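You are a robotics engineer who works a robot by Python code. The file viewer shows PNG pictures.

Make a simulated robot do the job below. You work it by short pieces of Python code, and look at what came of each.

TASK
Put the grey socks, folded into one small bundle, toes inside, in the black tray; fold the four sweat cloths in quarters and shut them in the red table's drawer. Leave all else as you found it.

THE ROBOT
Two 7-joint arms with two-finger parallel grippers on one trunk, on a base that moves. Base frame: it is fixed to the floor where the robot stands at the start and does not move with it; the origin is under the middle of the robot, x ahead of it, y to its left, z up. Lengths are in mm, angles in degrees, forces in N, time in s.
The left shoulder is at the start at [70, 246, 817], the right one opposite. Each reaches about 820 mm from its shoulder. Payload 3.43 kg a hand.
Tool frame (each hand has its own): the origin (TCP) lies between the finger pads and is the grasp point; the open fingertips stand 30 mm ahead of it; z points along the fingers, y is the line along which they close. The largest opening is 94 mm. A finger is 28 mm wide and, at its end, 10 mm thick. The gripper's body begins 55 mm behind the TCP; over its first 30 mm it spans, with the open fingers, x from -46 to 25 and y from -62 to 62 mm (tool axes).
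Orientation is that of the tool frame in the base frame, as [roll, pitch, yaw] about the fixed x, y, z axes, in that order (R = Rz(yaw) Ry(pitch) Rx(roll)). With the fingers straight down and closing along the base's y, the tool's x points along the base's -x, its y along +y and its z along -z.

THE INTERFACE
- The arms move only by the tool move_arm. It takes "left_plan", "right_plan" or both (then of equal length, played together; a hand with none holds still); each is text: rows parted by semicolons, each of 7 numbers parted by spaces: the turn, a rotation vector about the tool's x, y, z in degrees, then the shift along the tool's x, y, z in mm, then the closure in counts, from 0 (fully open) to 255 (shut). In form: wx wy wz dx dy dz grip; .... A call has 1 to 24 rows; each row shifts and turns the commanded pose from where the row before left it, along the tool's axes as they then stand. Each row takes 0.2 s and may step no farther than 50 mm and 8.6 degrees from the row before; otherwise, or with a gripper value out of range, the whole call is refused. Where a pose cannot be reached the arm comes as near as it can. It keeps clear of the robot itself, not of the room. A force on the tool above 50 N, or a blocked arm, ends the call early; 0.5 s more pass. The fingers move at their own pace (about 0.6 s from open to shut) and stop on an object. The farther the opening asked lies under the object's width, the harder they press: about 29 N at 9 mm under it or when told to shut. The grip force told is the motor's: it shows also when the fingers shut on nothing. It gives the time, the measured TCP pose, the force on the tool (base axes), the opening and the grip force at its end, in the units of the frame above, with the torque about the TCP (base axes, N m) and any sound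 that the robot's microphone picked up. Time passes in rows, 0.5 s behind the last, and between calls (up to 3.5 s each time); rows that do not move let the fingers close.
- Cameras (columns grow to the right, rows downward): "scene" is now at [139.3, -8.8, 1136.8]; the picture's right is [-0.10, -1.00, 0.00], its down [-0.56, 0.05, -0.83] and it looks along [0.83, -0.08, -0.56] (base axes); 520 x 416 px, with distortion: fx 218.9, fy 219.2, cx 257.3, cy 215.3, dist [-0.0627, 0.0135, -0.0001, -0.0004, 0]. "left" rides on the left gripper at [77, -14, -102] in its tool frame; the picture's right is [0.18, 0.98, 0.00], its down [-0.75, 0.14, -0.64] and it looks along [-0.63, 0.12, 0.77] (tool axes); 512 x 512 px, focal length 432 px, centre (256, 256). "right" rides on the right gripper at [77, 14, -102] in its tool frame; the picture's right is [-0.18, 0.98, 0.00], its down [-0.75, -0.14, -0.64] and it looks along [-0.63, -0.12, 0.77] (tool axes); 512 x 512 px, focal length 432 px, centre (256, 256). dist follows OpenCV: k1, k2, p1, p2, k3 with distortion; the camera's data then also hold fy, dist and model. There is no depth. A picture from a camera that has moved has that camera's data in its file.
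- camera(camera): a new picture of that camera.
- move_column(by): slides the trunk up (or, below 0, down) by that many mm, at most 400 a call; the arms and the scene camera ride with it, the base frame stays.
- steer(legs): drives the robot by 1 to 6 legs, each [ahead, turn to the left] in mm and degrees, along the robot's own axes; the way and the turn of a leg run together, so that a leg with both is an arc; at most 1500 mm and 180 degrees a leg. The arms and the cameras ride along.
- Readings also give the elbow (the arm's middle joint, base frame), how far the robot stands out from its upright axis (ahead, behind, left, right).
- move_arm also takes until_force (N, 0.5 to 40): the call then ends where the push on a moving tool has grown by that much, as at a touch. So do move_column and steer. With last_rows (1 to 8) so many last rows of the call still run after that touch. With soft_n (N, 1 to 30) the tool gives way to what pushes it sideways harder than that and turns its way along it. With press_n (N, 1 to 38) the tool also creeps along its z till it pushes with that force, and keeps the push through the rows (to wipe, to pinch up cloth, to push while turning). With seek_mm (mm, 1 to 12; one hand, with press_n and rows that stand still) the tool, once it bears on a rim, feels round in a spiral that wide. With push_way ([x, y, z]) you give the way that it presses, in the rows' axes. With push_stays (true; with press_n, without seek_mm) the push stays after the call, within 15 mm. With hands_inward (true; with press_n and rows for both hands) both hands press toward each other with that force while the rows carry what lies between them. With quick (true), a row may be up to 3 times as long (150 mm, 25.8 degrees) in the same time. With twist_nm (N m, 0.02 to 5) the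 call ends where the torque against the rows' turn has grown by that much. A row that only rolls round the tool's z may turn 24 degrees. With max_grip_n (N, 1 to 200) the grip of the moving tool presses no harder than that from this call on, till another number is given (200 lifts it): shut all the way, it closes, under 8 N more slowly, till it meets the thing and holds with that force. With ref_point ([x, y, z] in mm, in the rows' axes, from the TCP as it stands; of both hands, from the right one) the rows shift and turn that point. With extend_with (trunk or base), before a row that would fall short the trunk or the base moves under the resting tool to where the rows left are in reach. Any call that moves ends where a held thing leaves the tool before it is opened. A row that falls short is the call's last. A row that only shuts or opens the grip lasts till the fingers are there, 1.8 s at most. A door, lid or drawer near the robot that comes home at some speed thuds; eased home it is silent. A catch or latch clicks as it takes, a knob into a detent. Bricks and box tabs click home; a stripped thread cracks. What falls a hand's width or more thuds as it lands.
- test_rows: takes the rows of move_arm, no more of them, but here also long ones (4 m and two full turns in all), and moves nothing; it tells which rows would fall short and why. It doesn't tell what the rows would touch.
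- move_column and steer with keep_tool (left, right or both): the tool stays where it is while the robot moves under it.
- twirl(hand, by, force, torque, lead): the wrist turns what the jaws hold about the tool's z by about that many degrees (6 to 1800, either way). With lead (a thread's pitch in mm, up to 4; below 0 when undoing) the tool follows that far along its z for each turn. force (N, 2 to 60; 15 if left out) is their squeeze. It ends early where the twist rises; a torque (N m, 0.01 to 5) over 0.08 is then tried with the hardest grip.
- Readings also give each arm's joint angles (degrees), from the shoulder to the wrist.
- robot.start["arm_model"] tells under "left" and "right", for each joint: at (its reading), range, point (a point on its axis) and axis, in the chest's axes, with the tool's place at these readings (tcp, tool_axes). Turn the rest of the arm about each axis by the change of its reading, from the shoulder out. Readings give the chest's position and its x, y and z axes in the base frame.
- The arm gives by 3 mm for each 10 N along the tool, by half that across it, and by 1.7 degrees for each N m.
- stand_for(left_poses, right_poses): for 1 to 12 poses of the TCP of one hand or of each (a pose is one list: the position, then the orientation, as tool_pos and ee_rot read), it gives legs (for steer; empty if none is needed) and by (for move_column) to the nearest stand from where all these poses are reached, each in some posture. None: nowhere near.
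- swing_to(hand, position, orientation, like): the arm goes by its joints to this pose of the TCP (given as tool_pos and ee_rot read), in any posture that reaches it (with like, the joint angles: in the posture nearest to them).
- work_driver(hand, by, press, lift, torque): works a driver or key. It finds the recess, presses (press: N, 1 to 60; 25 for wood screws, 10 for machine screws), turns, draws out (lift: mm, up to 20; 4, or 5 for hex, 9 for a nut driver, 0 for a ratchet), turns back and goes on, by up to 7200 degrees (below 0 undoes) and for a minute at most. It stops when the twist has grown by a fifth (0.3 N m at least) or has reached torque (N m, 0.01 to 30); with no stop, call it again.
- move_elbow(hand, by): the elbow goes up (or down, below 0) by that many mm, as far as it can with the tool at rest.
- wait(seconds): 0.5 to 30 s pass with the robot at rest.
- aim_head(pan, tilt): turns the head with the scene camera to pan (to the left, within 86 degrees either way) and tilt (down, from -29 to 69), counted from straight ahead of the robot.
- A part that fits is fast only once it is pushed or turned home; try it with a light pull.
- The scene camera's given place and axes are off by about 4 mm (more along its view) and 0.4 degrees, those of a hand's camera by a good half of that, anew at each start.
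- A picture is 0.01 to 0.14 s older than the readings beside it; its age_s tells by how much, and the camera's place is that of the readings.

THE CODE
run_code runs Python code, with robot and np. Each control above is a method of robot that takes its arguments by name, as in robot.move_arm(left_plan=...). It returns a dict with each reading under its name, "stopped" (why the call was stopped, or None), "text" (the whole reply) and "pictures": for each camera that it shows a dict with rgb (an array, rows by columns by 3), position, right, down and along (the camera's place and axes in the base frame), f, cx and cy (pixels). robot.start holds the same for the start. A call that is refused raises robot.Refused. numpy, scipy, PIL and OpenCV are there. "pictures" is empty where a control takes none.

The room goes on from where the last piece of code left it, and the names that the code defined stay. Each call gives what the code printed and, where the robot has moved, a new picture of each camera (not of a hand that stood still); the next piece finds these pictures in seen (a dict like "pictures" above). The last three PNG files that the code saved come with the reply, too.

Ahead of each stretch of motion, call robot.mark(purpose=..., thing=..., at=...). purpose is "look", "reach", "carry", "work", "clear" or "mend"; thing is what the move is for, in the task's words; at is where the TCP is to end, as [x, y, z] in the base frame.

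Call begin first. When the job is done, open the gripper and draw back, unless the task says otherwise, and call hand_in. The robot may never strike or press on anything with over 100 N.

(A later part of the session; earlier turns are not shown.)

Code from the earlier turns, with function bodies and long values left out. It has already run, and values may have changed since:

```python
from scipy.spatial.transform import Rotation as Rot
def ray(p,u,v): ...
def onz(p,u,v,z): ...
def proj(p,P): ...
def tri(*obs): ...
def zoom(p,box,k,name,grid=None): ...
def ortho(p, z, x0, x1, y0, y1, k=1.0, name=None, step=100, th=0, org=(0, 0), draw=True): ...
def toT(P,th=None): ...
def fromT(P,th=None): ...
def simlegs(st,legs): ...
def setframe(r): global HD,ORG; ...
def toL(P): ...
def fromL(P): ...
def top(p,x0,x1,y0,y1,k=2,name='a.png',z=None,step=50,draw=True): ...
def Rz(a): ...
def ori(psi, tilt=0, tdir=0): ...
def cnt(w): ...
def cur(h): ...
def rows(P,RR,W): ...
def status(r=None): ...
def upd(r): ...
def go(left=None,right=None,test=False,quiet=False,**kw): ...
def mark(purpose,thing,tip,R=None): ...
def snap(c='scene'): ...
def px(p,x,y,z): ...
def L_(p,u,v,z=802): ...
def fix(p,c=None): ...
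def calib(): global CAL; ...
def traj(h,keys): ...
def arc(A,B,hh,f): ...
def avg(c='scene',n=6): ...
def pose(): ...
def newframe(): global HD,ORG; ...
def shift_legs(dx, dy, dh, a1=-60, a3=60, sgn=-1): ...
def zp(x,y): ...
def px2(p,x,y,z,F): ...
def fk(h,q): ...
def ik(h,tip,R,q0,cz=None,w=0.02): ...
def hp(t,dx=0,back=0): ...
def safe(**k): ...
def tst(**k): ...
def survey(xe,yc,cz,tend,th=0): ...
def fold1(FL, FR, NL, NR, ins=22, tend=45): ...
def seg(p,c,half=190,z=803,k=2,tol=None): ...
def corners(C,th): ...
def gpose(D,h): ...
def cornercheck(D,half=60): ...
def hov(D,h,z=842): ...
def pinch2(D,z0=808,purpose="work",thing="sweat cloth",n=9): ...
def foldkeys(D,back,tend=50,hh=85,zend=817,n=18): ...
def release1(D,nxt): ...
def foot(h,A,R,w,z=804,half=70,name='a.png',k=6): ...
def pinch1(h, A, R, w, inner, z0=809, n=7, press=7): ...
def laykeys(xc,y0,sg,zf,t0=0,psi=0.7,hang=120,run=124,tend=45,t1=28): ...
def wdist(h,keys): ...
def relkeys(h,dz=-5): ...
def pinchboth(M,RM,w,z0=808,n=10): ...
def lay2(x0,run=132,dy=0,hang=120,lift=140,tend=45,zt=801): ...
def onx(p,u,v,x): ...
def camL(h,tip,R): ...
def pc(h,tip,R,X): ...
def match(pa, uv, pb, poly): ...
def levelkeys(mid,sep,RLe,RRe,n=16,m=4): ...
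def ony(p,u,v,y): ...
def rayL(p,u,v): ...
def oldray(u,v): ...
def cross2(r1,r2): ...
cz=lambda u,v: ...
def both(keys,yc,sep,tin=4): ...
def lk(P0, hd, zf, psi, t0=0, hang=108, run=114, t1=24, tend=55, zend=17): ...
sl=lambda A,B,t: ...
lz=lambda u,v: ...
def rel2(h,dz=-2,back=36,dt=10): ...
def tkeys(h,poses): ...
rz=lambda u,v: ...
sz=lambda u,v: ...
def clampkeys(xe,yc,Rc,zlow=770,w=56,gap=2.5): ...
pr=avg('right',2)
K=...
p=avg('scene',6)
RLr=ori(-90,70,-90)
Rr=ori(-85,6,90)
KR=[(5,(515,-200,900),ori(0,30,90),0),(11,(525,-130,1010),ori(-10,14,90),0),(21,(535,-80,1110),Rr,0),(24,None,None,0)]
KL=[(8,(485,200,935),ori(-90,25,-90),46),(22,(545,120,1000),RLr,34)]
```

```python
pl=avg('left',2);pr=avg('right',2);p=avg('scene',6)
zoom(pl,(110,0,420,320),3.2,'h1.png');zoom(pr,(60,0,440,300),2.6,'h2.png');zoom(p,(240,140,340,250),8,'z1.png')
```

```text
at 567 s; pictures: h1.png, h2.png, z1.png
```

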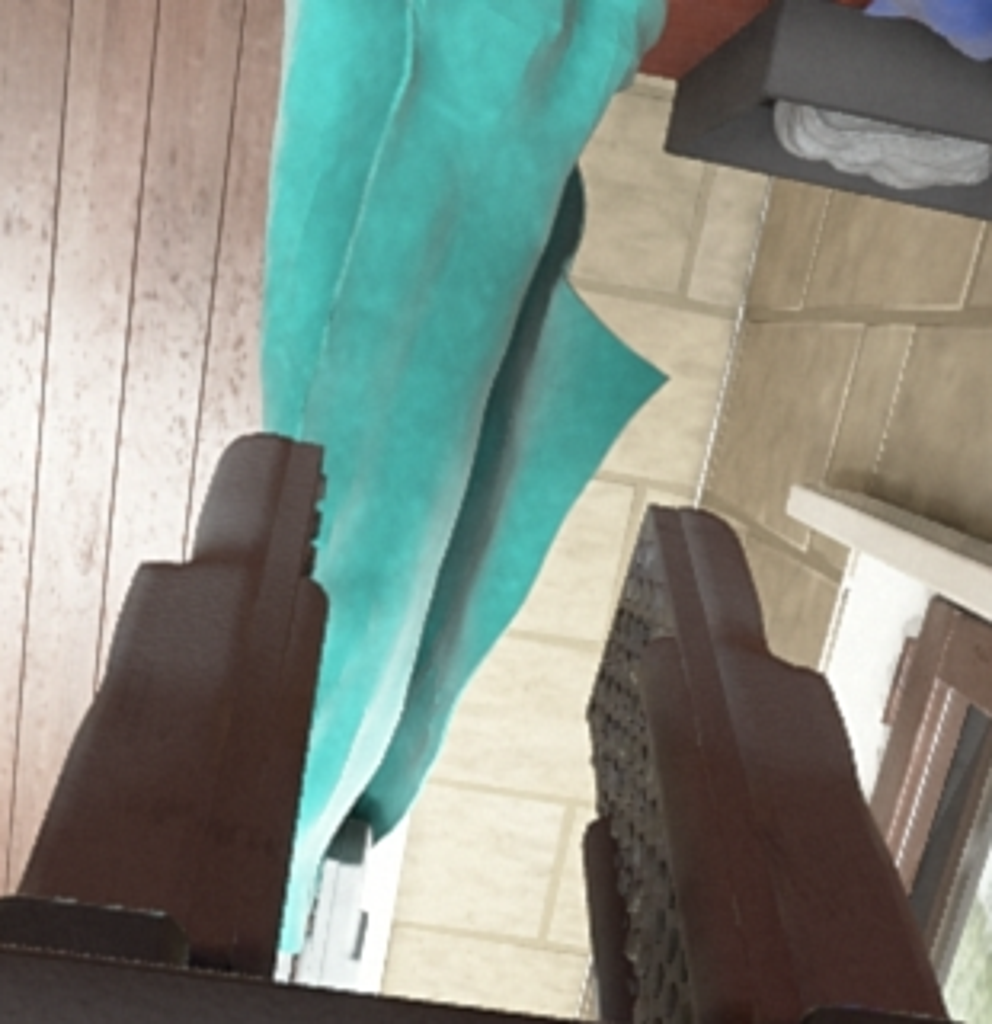

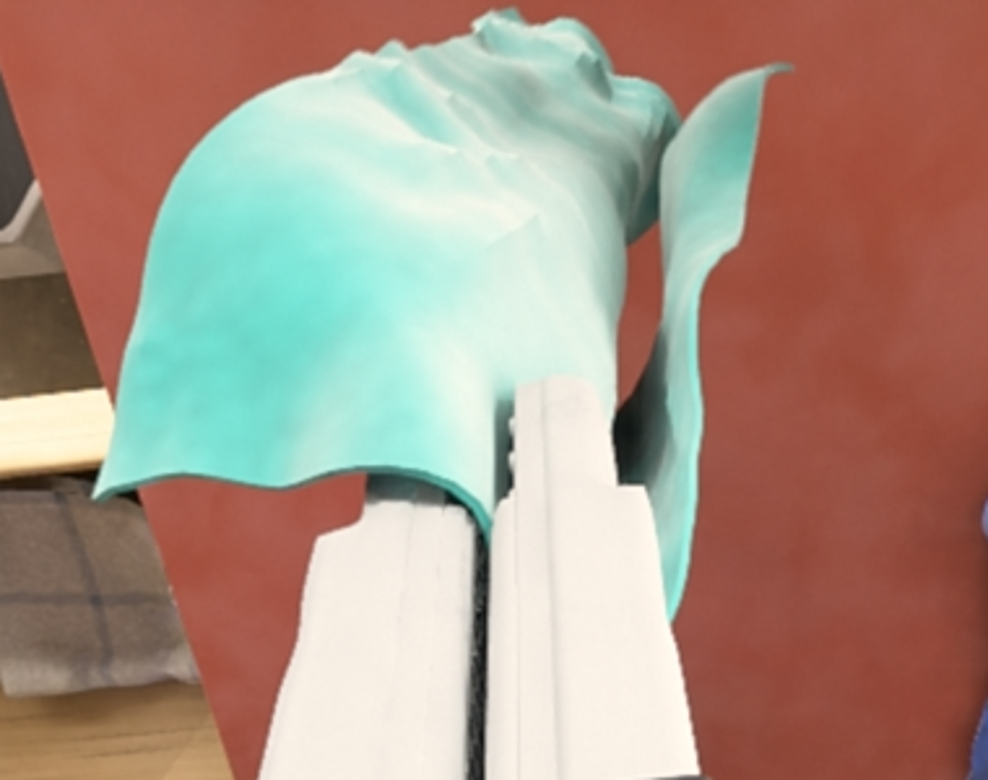

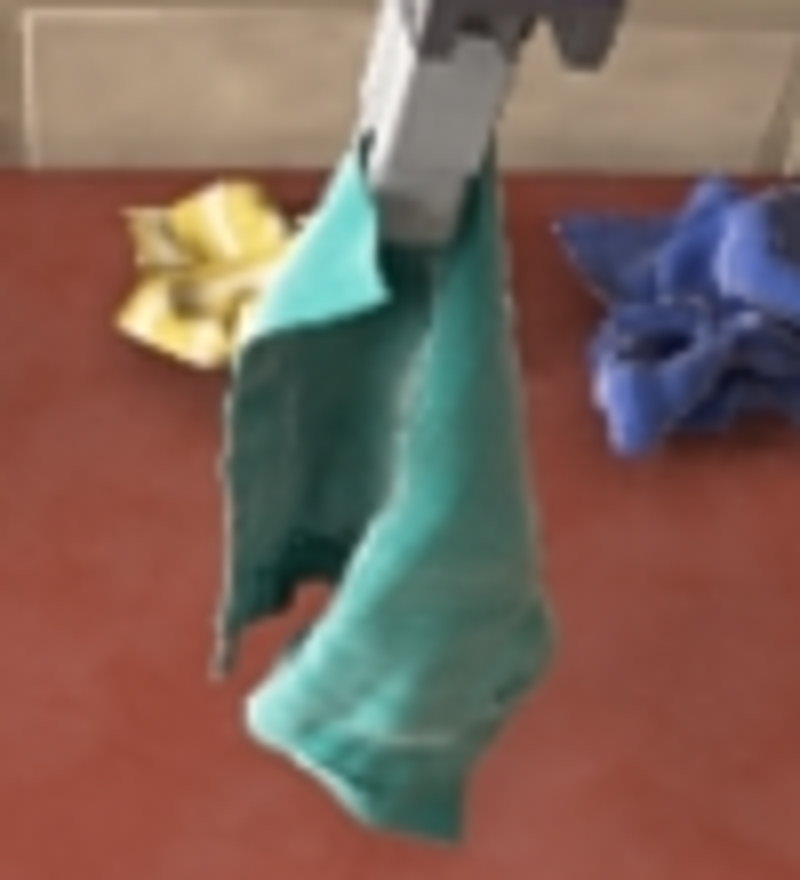

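```python
lz=lambda u,v:(110+u/3.2-.5,v/3.2-.5);rz=lambda u,v:(60+u/2.6-.5,v/2.6-.5)
X,e=tri((pl,*lz(670,378)),(pr,*rz(795,68)));C=toL(X);print(C.round(1),e)
E1=[rz(*a) for a in [(795,68),(768,75),(755,150),(740,240),(700,290),(697,420),(690,550)]]
for a in [(630,420),(590,480),(545,560),(515,615),(455,710)]: print('head edge',match(pl,lz(*a),pr,E1))
E2=[rz(*a) for a in [(795,68),(775,65),(735,80),(690,112),(665,160)]]
for a in [(620,338),(570,280),(583,220)]: print('free edge',match(pl,lz(*a),pr,E2))
```

```text
[597.2 -52.  976.2] [2.0, 2.0]
head edge (array([589.8, -60.8, 986.7]), 0.0, array([351.4,  48.2]))
head edge (array([ 585. ,  -70.6, 1002.6]), 0.0, array([347.1,  73.9]))
head edge (array([ 578.6,  -75.8, 1024.2]), 0.0, array([341.5,  95.1]))
head edge (array([ 573.6,  -75.1, 1039.1]), 0.0, array([335.6, 102.4]))
head edge (array([ 565. ,  -96.3, 1071.9]), 0.0, array([326.9, 173.1]))
free edge (array([582.9, -55.9, 969.5]), 0.0, array([334.4,  35.8]))
free edge (array([571.7, -70.3, 959. ]), 0.7, array([315.3,  61. ]))
free edge (array([572.7, -72.7, 945.8]), 1.0, array([315.3,  61. ]))
at 567 s; pictures: none, as the robot has not moved
```

```python
pR,RR_=cur('right');T=np.array([520,-80,1111.]);dR=Rz(42)
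C2=T+dR@(C-pR);print(C2)
Rg=ori(-93,66,-93);G=C2+24*Rg[:,2]-13*Rg[:,0]
mark('mend','sweat cloth (teal), a corner',G,Rg)
r=safe(right=[(8,T,dR@RR_,0)],left=[(8,G-85*Rg[:,2],Rg,30),(13,G-40*Rg[:,2],Rg,30),(16,None,None,30)],quiet=True)
pl=avg('left',2);pr=avg('right',2)
zoom(pl,(150,20,380,260),4,'h1.png');zoom(pr,(260,0,440,160),5,'h2.png');print(proj(pl,fromL(C2)[None]),proj(pr,fromL(C2)[None]))
```

```text
[546.2 -17.3 975.8]
[[268.5 135.6]] [[362.6  27.9]]
at 571 s; pictures: scene, right, left, h1.png, h2.png
```

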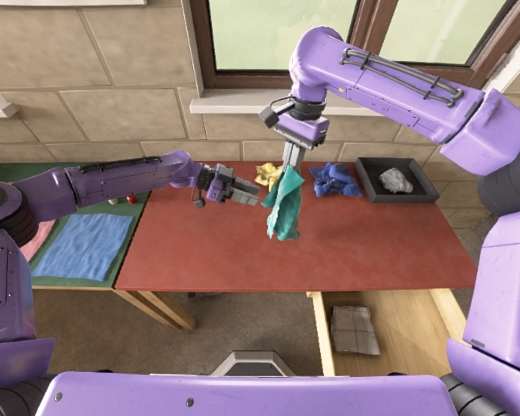

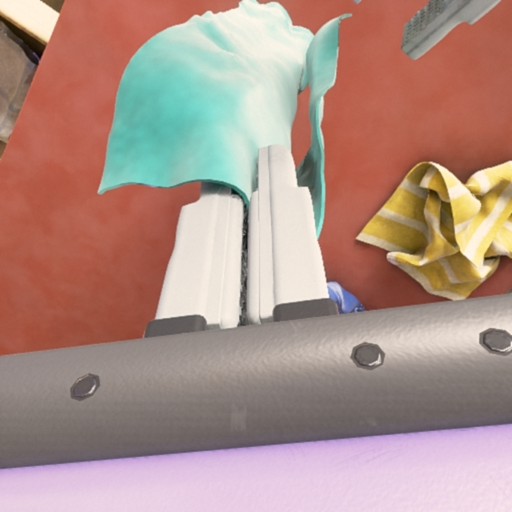

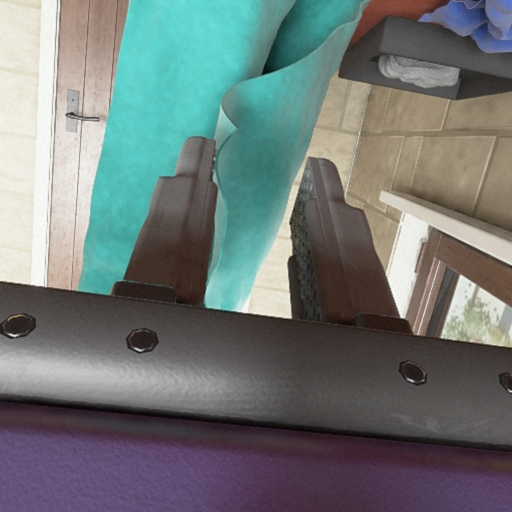

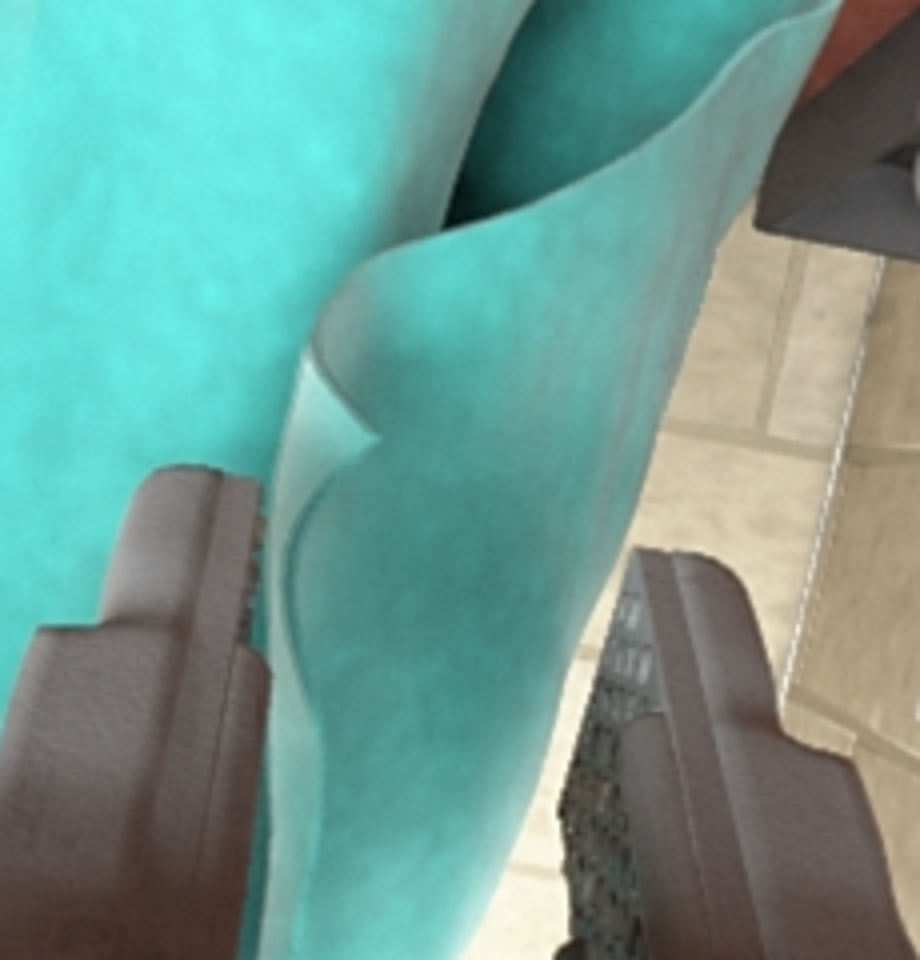

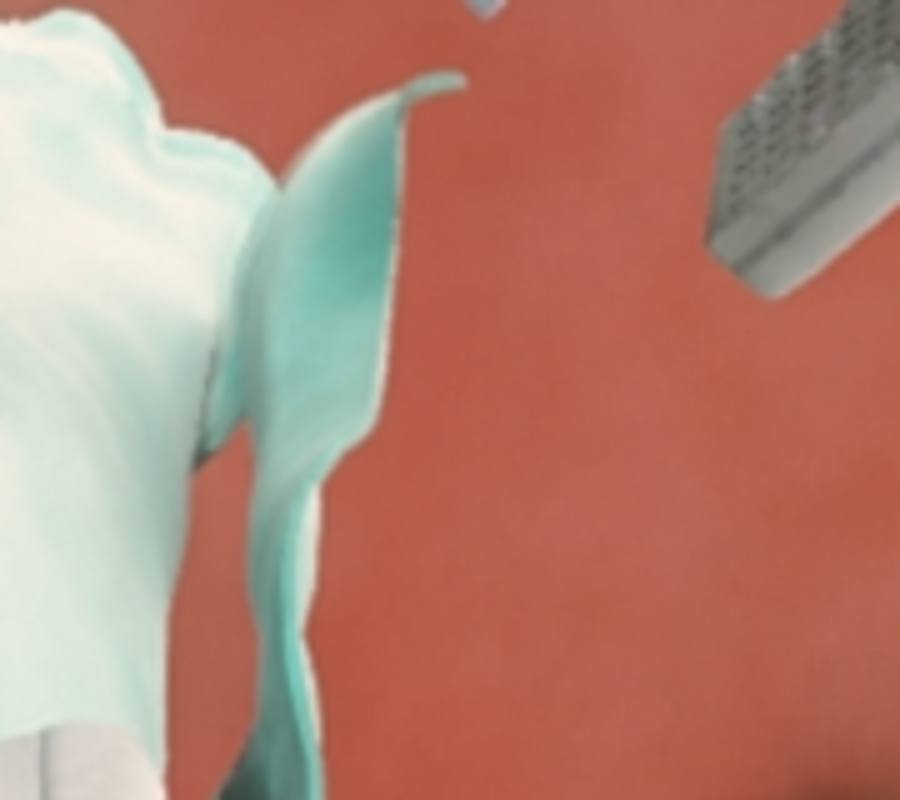

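```python
X,e=tri((pl,245,129.5),(pr,353.1,16.5));C=toL(X);tp,Rc=cur('left');d=(C-tp)@Rc;print(C.round(1),e,d.round(1))
G=tp+Rc@np.array([d[0]-12,d[1]-5,d[2]+25])
r=safe(left=[(2,G-34*Rg[:,2],Rg,28),(6,G,Rg,28),(10,G,Rg,0),(11,None,None,0)])
pl=avg('left',2);zoom(pl,(150,20,380,260),4,'h1.png')
```

```text
[537.8 -16.3 975.2] [0.3, 0.3] [13.4 -7.8 15.2]
left tip [532.1 -43.6 975.9] z [-0.05, -0.91, -0.41] y [1.0, -0.05, 0.01] F [-1.3  0.5 -1.3] w 1.9 gf 26.4 q [100.7, 33.4, 61.9, 89.0, 9.8, -44.3, -83.8] elb [ 323.9  383.2 1184. ]
right tip [ 519.7  -80.6 1110.4] z [-0.07, 0.08, -0.99] y [0.68, 0.73, 0.01] F [ 0.  -0.1 -1. ] w 6.5 gf 13.7 q [120.9, 24.9, 75.9, 78.9, -18.1, -115.4, 133.7] elb [ 308.8 -343.2 1285. ]
t 574.3 stopped None chest [   0.2   -0.3 1150.3]
TEXT ["left joints allow a turn about the tool's z of: [140.0, -280.0]"]
at 574 s; pictures: scene, left, h1.png
```

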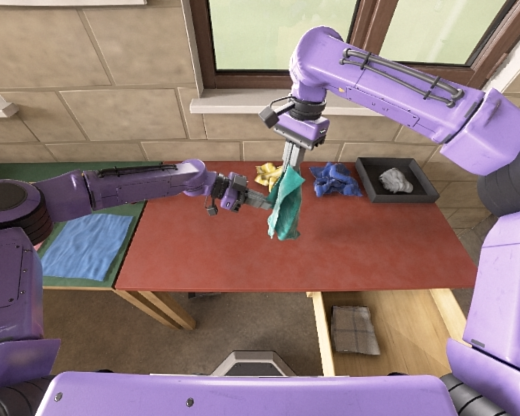

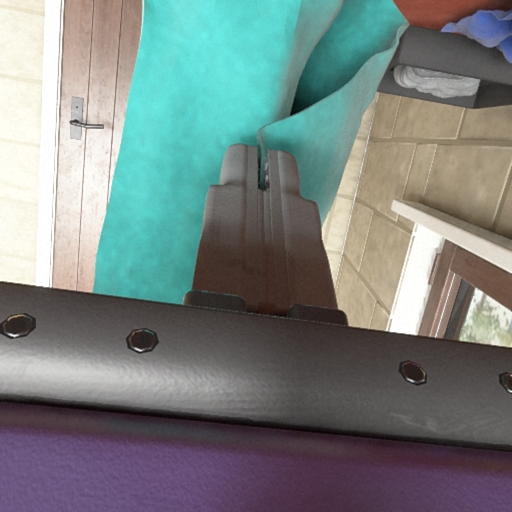

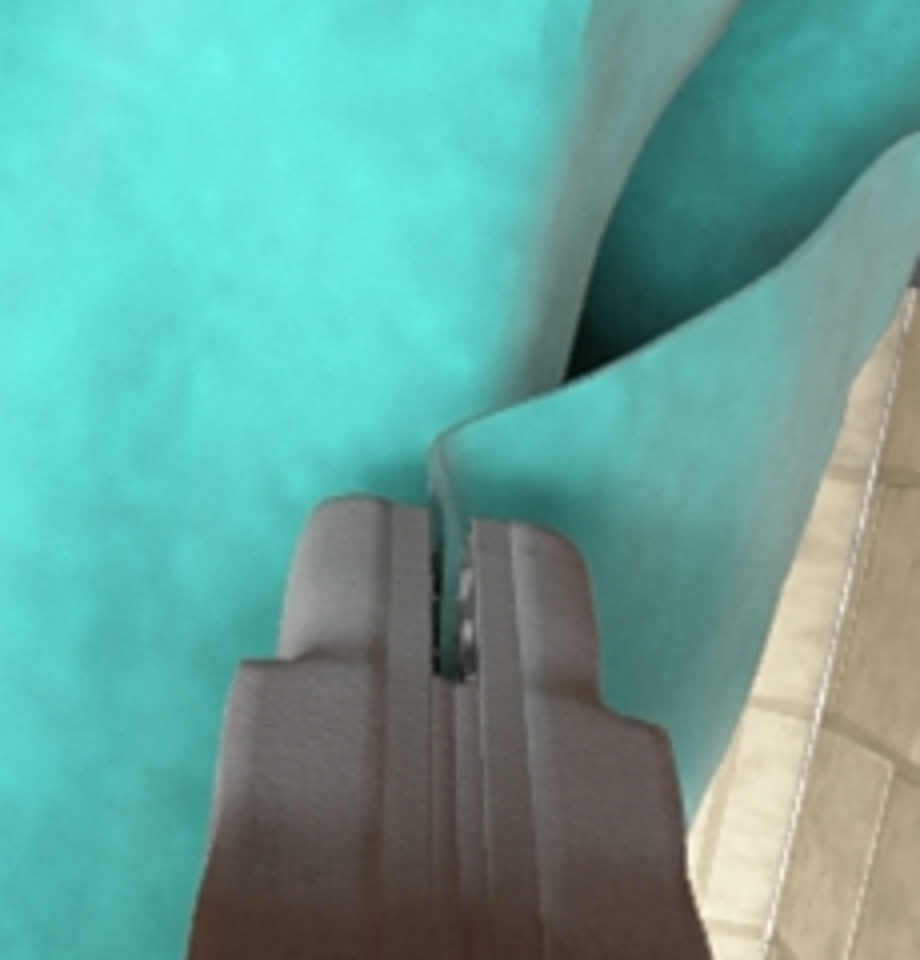

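```python
pR,RR_=cur('right');pL,RL=cur('left')
KL=[];KR=[]
m0=(pL+pR)/2;d0=(pL-pR)/np.linalg.norm(pL-pR);ax=np.cross(d0,[0,1,0]);an=np.arccos(d0[1]);ax/=np.linalg.norm(ax)
for n,t,s in [(4,.15,148),(8,.38,158),(12,.64,170),(16,.88,182),(19,1,190)]:
    d=Rot.from_rotvec(ax*an*t).apply(d0);c=m0+(np.array([510,-20,1105])-m0)*t;u=n/19
    KL.append((n,c+d*s/2,sl(RL,ori(-90,4,-90),t),0));KR.append((n,c-d*s/2,ori(-43+133*u,6-6*u,90),0))
mark('mend','sweat cloth (teal)',KL[-1][1],KL[-1][2])
r=safe(left=KL,right=KR)
p=avg('scene',4);zoom(p,(180,110,380,280),5,'z1.png')
```

```text
left tip [ 510.7   74.8 1105.8] z [-0.0, -0.07, -1.0] y [1.0, -0.01, -0.0] F [ 0.9 -0.2 -0.4] w 1.9 gf 25.3 q [149.9, 8.7, 35.5, 85.6, 4.1, -85.9, -30.7] elb [ 235.5  272.2 1389. ]
right tip [ 510.5 -114.7 1105. ] z [0.0, -0.0, -1.0] y [-1.0, 0.0, -0.0] F [ 0.3 -0.3  0.5] w 6.5 gf 13.7 q [100.5, 30.8, 104.5, 88.0, -25.8, -142.1, 25.5] elb [ 327.3 -370.1 1206. ]
t 578.7 stopped None chest [   0.2   -0.6 1150.8]
TEXT ["left joints allow a turn about the tool's z of: [210.0, -140.0]", "right joints allow a turn about the tool's z of: [230.0, -210.0]"]
at 579 s; pictures: scene, right, left, z1.png
```

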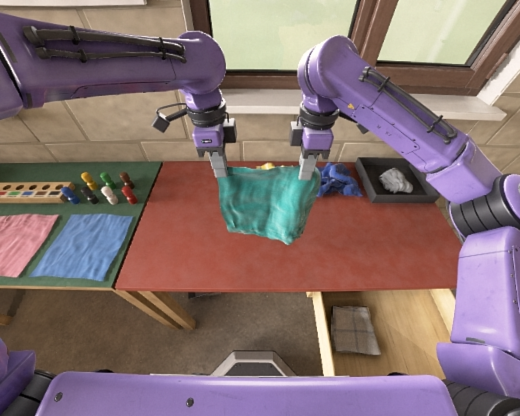

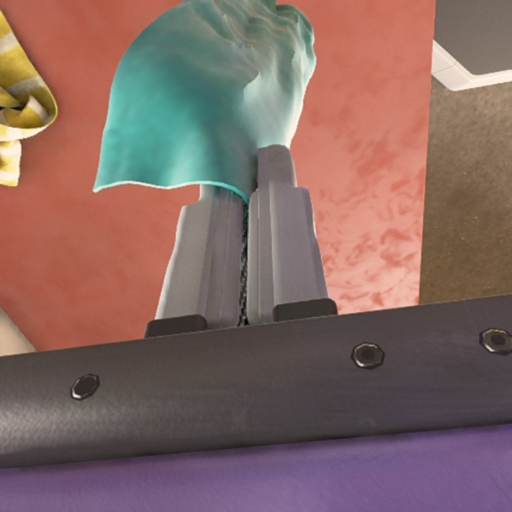

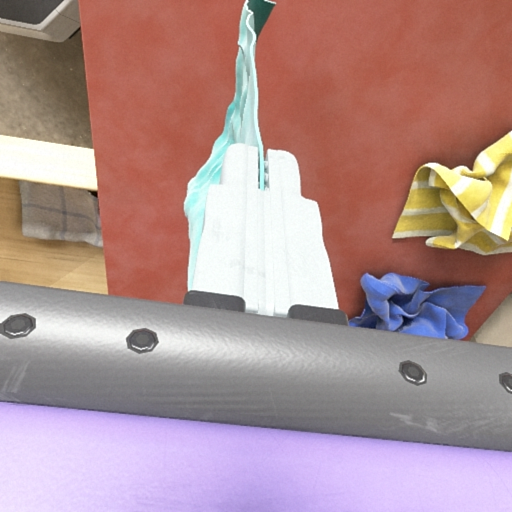

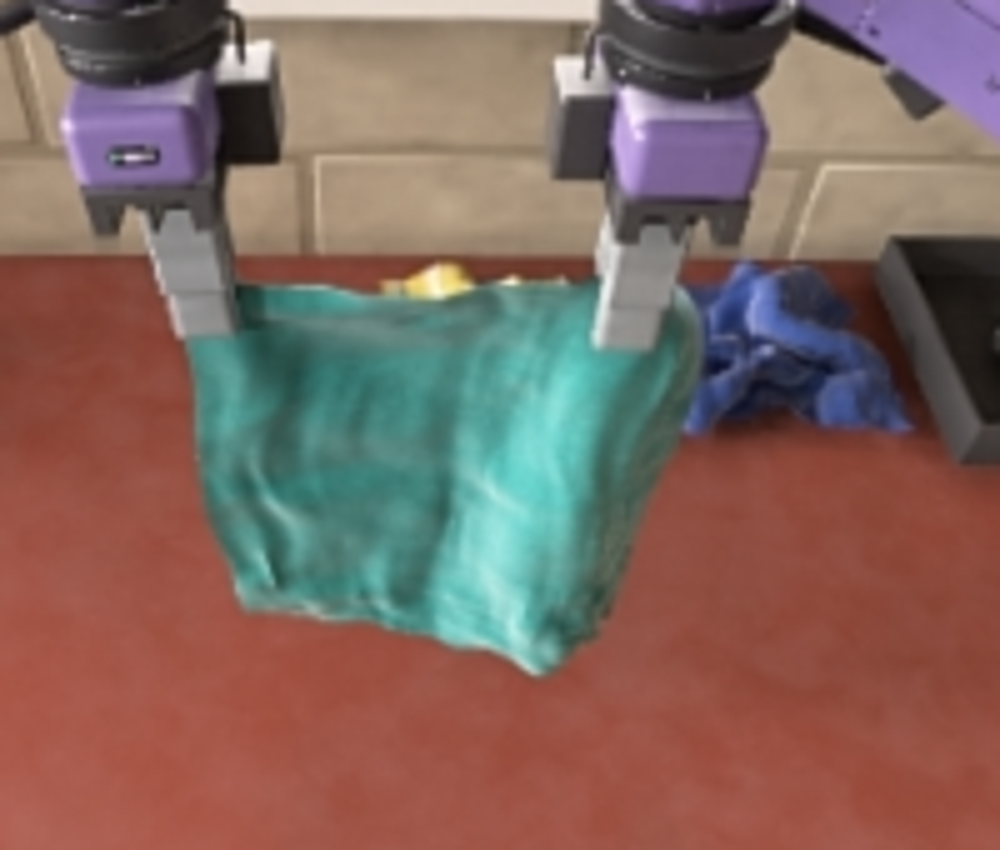

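```python
pR,RR_=cur('right')
mark('mend','sweat cloth (teal), slide to the corner',pR+[0,-45,0],RR_)
r=go(right=[(3,pR,RR_,0),(15,pR+[0,-45,0],RR_,0)],max_grip_n=2,until_force=12)
p=avg('scene',4);zoom(p,(180,110,380,280),5,'z1.png')
```

```text
left tip [ 510.1   70.5 1106.5] z [-0.0, -0.09, -1.0] y [1.0, -0.01, -0.0] F [ 0.1 -4.9 -0.3] w 1.9 gf 26.3 q [149.7, 8.8, 36.0, 85.6, 4.4, -85.4, -30.8] elb [ 236.5  272.4 1388. ]
right tip [ 509.  -132.4 1105.1] z [0.0, -0.0, -1.0] y [-1.0, 0.0, -0.0] F [-0.1  4.3 -1. ] w 6.5 gf 13.3 q [101.1, 34.0, 103.8, 89.8, -25.4, -141.6, 23.7] elb [ 320.  -384.8 1207. ]
t 581.7 stopped stopped in row 12 (right hand): the force on the tool changed by as much as was asked; the commanded pose now lies on the row's line, as far along as the tool got chest [   0.2    0.1 1150.8]
TEXT ["right joints allow a turn about the tool's z of: [230.0, -210.0]", "stopped in row 12 (right hand): the force on the tool changed by as much as was asked; the commanded pose now lies on the row's line, as far along as the tool got"]
at 582 s; pictures: scene, right, left, z1.png
```

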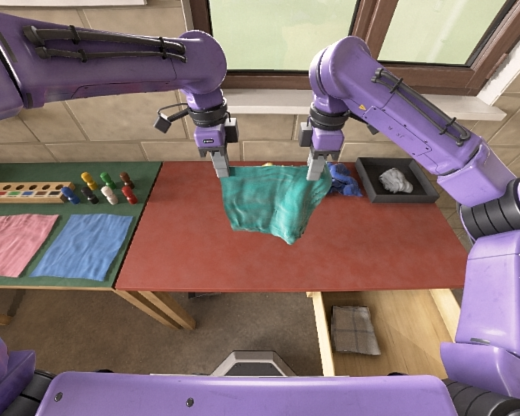

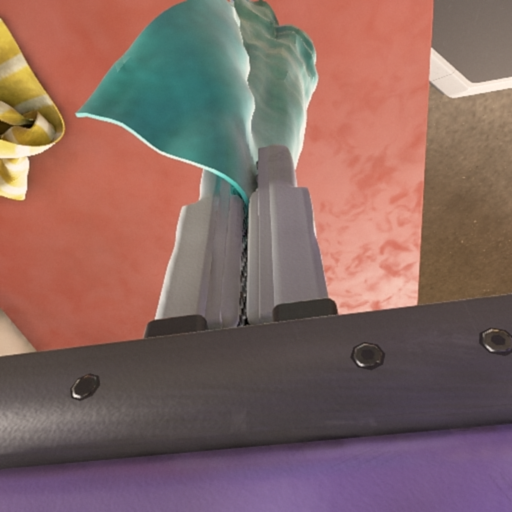

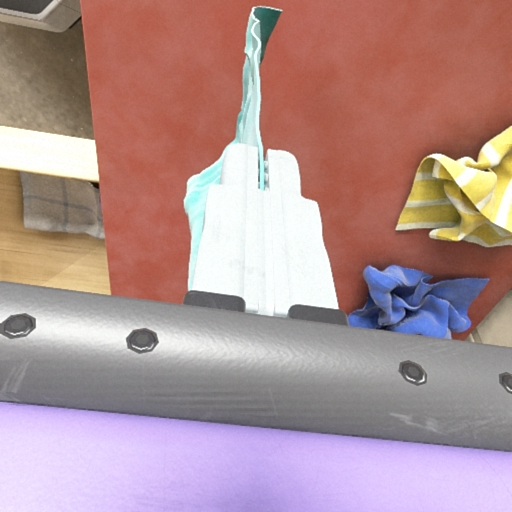

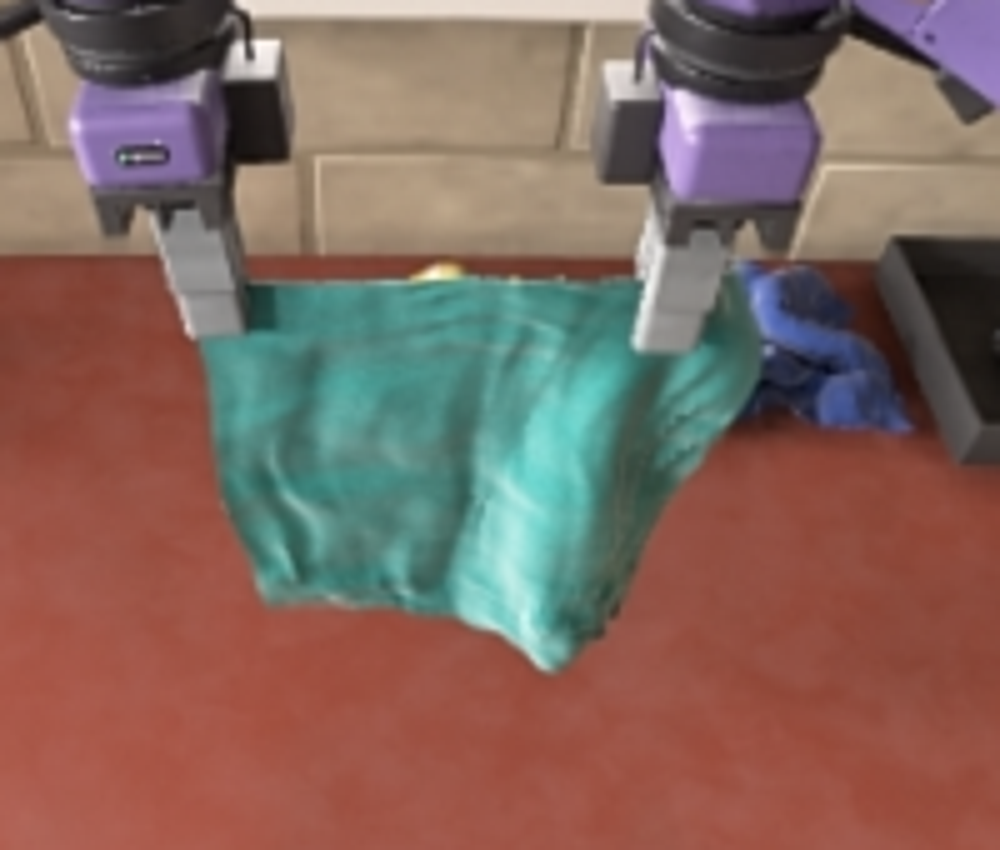

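```python
def both2(keys,yl,yr,tin=2):
    K={'left':[],'right':[]}
    for n,x,H,t in keys:
        Rt=Rot.from_rotvec([0,-np.radians(t),0]).as_matrix()
        K['left'].append((n,(x,yl,801+H),Rt@ori(-90,tin,-90),0));K['right'].append((n,(x,yr,802+H),Rt@ori(90,0,90),0))
    return K
KA=both2([(7,652,280,14),(9,652,256,15),(12,610,232,20),(15,555,180,28),(18,500,110,38),(21,462,52,47),(24,448,17,52)],122,-80)
mark('mend','sweat cloth (teal), shift to the corner',KA['right'][-1][1],KA['right'][-1][2])
r=safe(max_grip_n=200,**KA)
p=avg('scene',6);top(p,380,760,-200,200,2.4,'t1.png',z=805,step=20)
```

```text
left tip [447.7 123.7 818.4] z [0.79, -0.03, -0.62] y [0.62, -0.0, 0.79] F [ 0.6 -7.7 -0.7] w 1.9 gf 25.9 q [117.9, 2.7, 23.8, 133.0, -136.3, -82.5, 94.0] elb [ 339.1  247.6 1262. ]
right tip [448.  -79.5 820.1] z [0.79, 0.0, -0.62] y [-0.62, 0.0, -0.79] F [2.1 3.5 1.8] w 6.5 gf 13.9 q [57.1, 40.0, 80.4, 128.3, -147.1, -106.5, 41.4] elb [ 268.9 -410.1 1016. ]
t 587.7 stopped None chest [   0.1   -0.3 1150.7]
TEXT ["left joints allow a turn about the tool's z of: [50.0, -160.0]", "right joints allow a turn about the tool's z of: [150.0, -270.0]"]
at 588 s; pictures: scene, right, left, t1.png
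```

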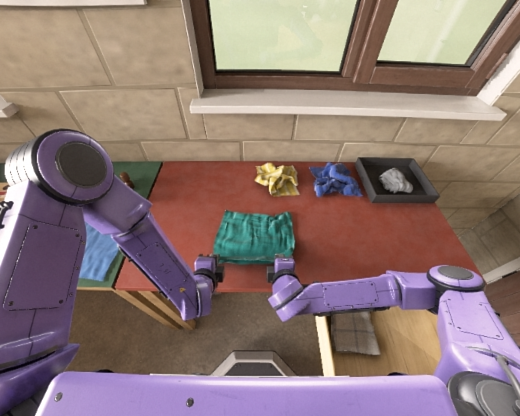

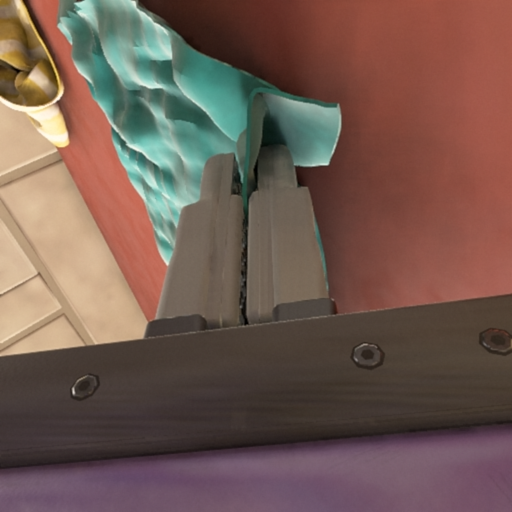

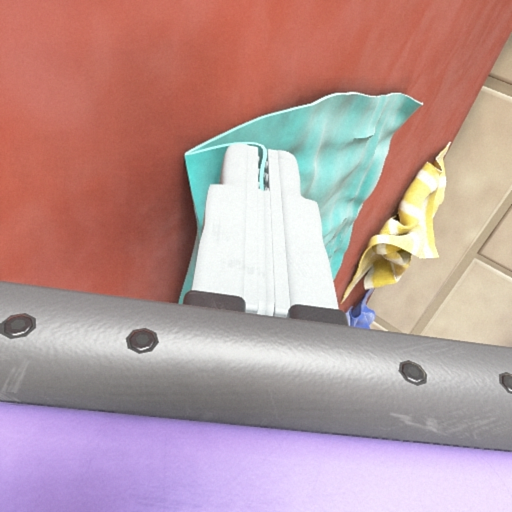

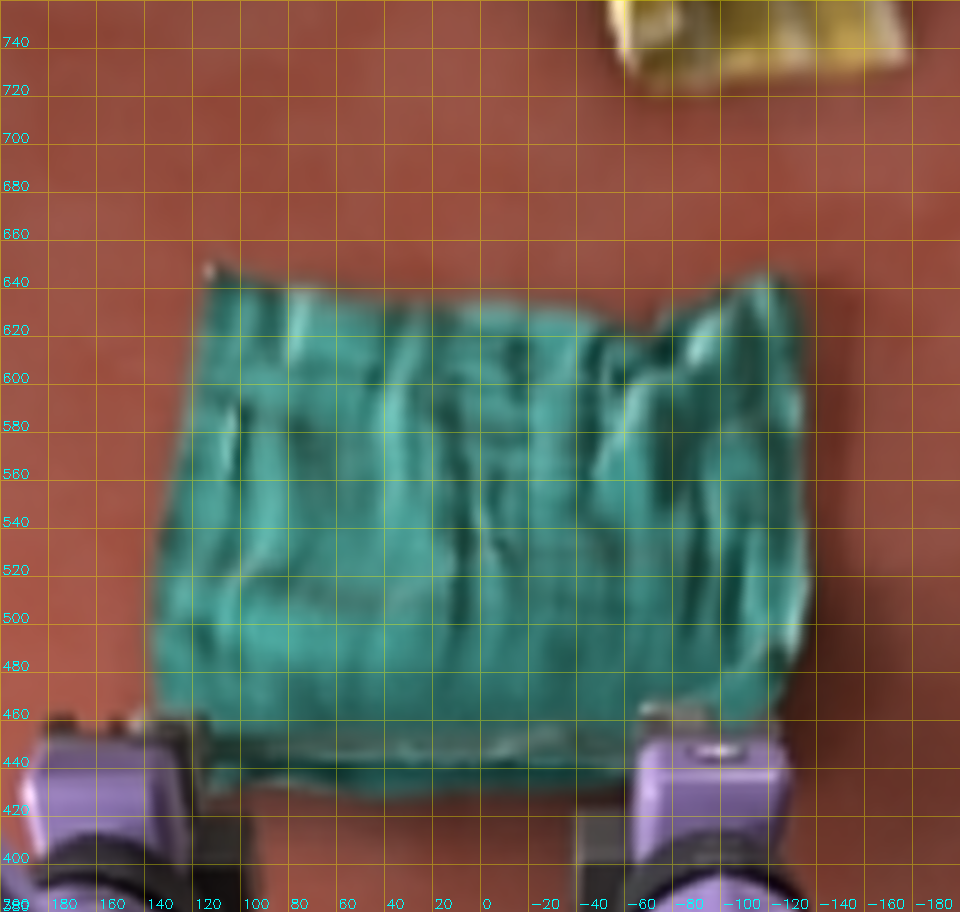

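```python
pr=avg('right',3);zoom(pr,(180,50,380,230),5,'h1.png')
tp,Rc=cur('right')
for y in(-120,-130,-138,-145): X=ony(pr,252,92,y);print(X,((X-tp)@Rc).round())
```

```text
[ 424.  -120.   830.4] [ 41.   7. -25.]
[ 399.5 -130.   846.9] [ 50.   9. -55.]
[ 379.9 -138.   860.1] [ 58.  11. -78.]
[ 362.8 -145.   871.6] [ 65.  12. -99.]
at 588 s; pictures: h1.png
```

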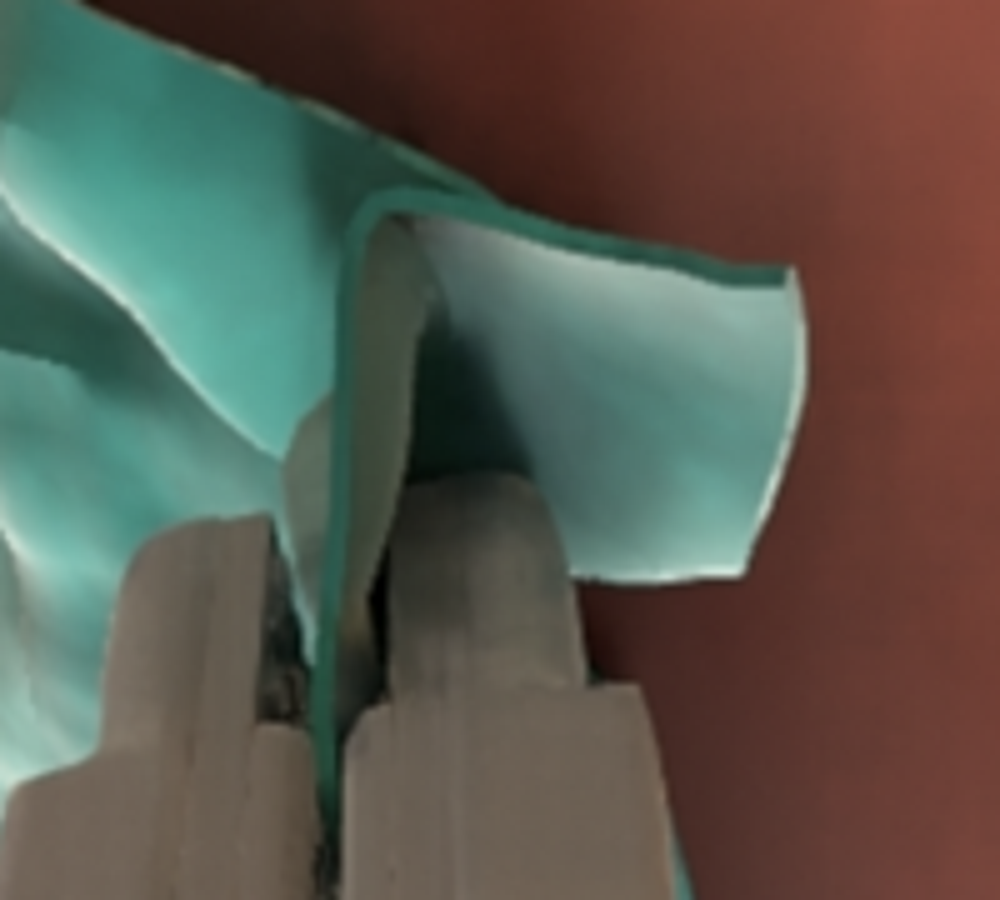

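```python
KA=both2([(5,440,44,52)],120,-78)
r=safe(quiet=True,**KA)
pr=avg('right',3);zoom(pr,(130,0,430,230),4,'h1.png')
```

```text
at 589 s; pictures: scene, right, left, h1.png
```

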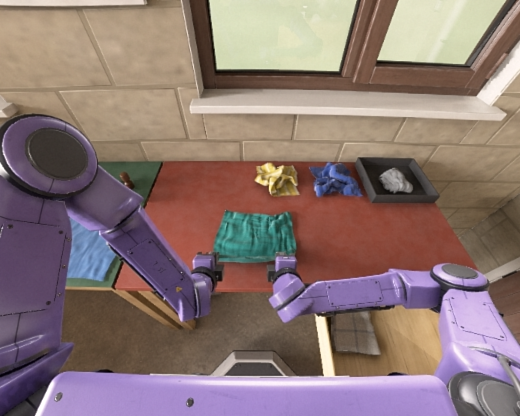

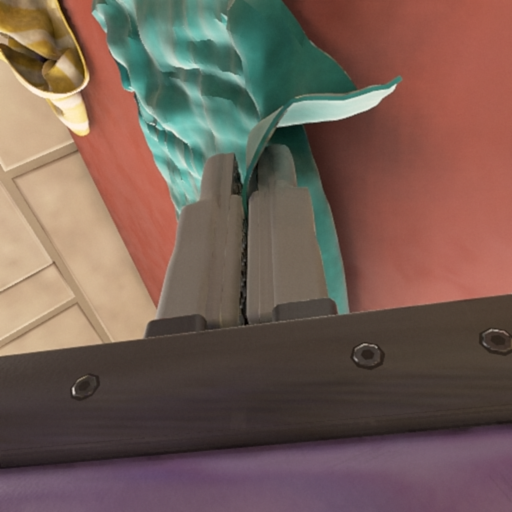

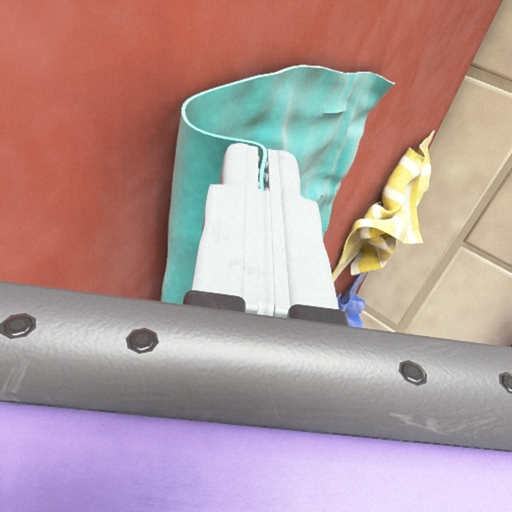

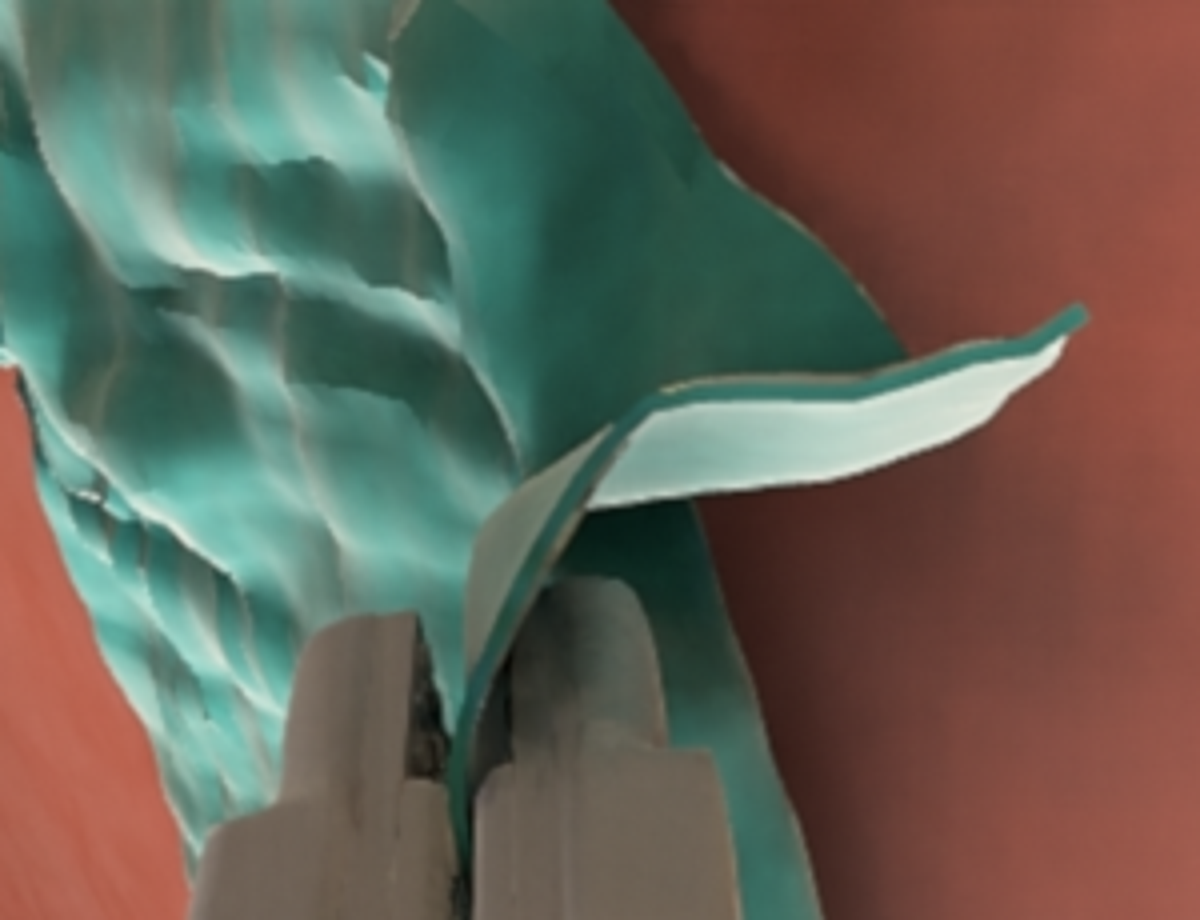

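```python
tp,Rc=cur('right');up=-Rc[:,1]
a=tp+up*5
r=safe(right=[(2,a,Rc,16),(8,a+[0,-46,0]+Rc[:,2]*3,Rc,16)],quiet=True)
pr=avg('right',3);zoom(pr,(130,0,430,230),4,'h1.png')
p=avg('scene',4);zoom(p,(240,225,320,290),12,'z1.png')
```

```text
at 591 s; pictures: scene, right, h1.png, z1.png
```

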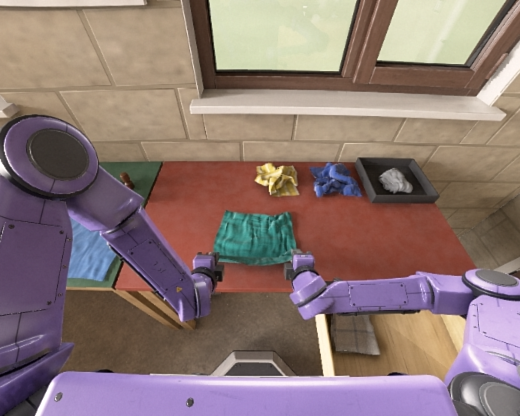

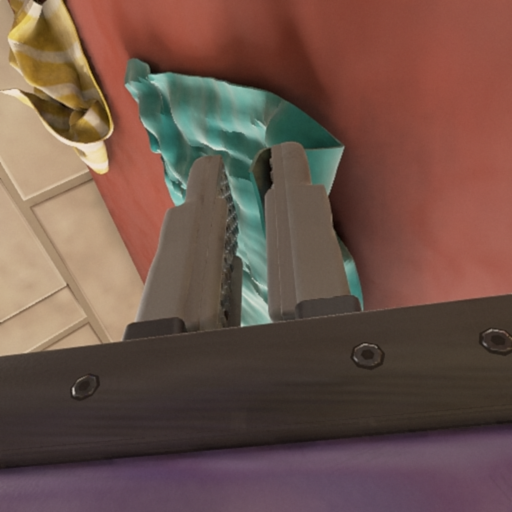

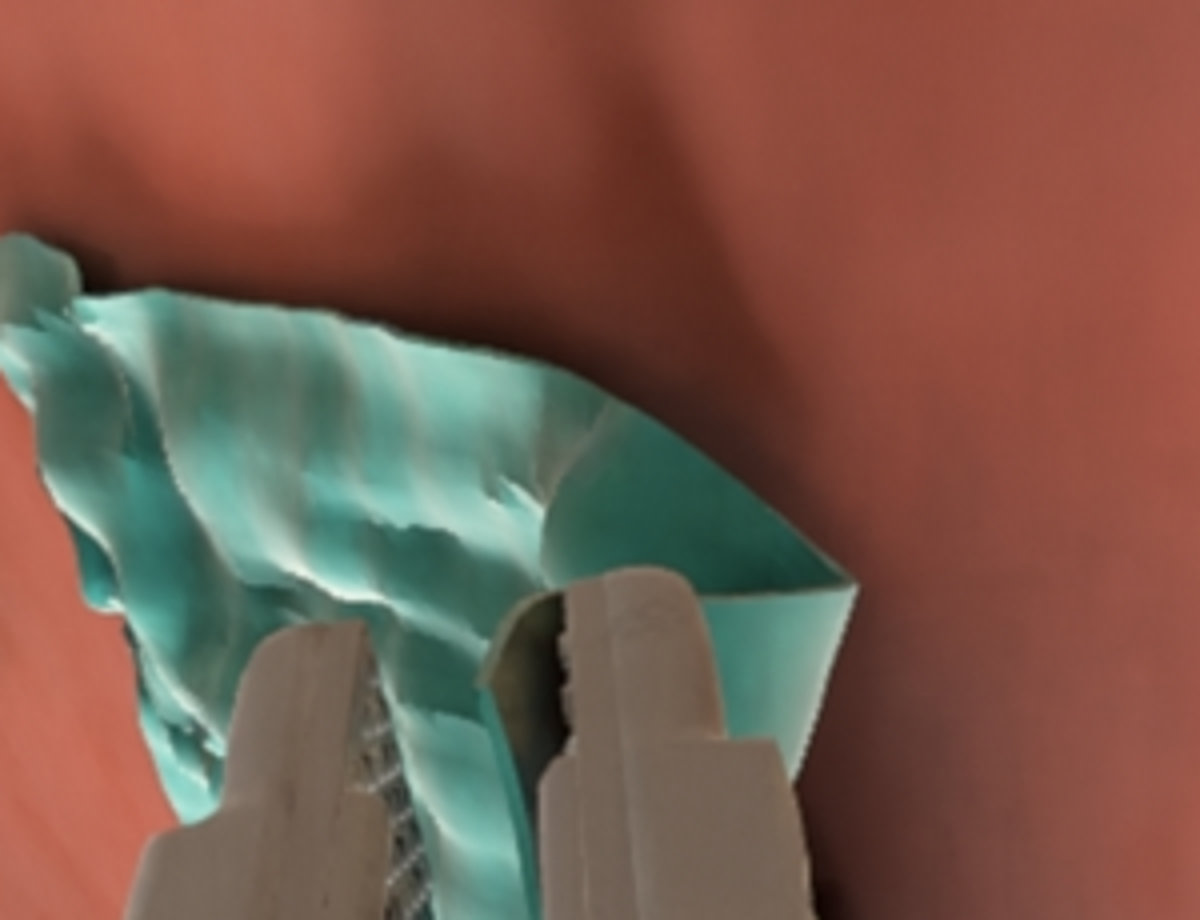

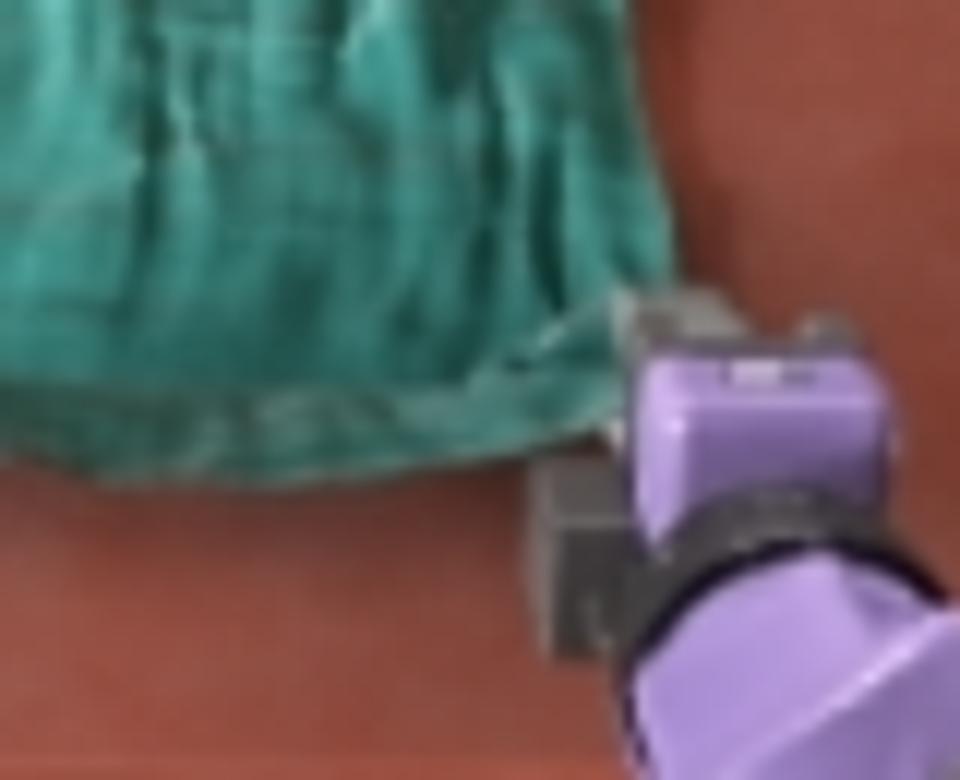

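```python
tp,Rc=cur('right')
for dy in(-10,-14,-18,-22,-26): X=ony(pr,250,169.5,tp[1]+dy);print(dy,((X-tp)@Rc).round())
G=tp+Rc@np.array([3,5,7.])
r=safe(right=[(2,tp+Rc@np.array([3,0,7.]),Rc,16),(5,G,Rc,0),(7,None,None,0)])
pr=avg('right',3);zoom(pr,(130,0,430,230),4,'h1.png')
```

```text
-10 [10. -0. -7.]
-14 [ 14.   1. -14.]
-18 [ 18.   2. -22.]
-22 [ 22.   2. -30.]
-26 [ 26.   3. -37.]
left tip [440.1 120.8 844.8] z [0.79, -0.03, -0.62] y [0.62, -0.0, 0.79] F [ 1.4 -2.9 -2.2] w 1.9 gf 25.6 q [122.9, 3.6, 26.0, 137.1, -133.4, -81.9, 92.4] elb [ 328.2  251.6 1287. ]
right tip [ 448.2 -128.3  840. ] z [0.79, -0.0, -0.62] y [-0.62, -0.0, -0.79] F [ 2.3 -1.1  2.3] w 1.9 gf 28.4 q [60.6, 51.2, 79.5, 135.2, -148.3, -100.8, 37.4] elb [ 245.  -454.5 1047. ]
t 592.6 stopped None chest [  -0.    -0.4 1151.6]
TEXT ["right joints allow a turn about the tool's z of: [160.0, -280.0]"]
at 593 s; pictures: scene, right, h1.png
```

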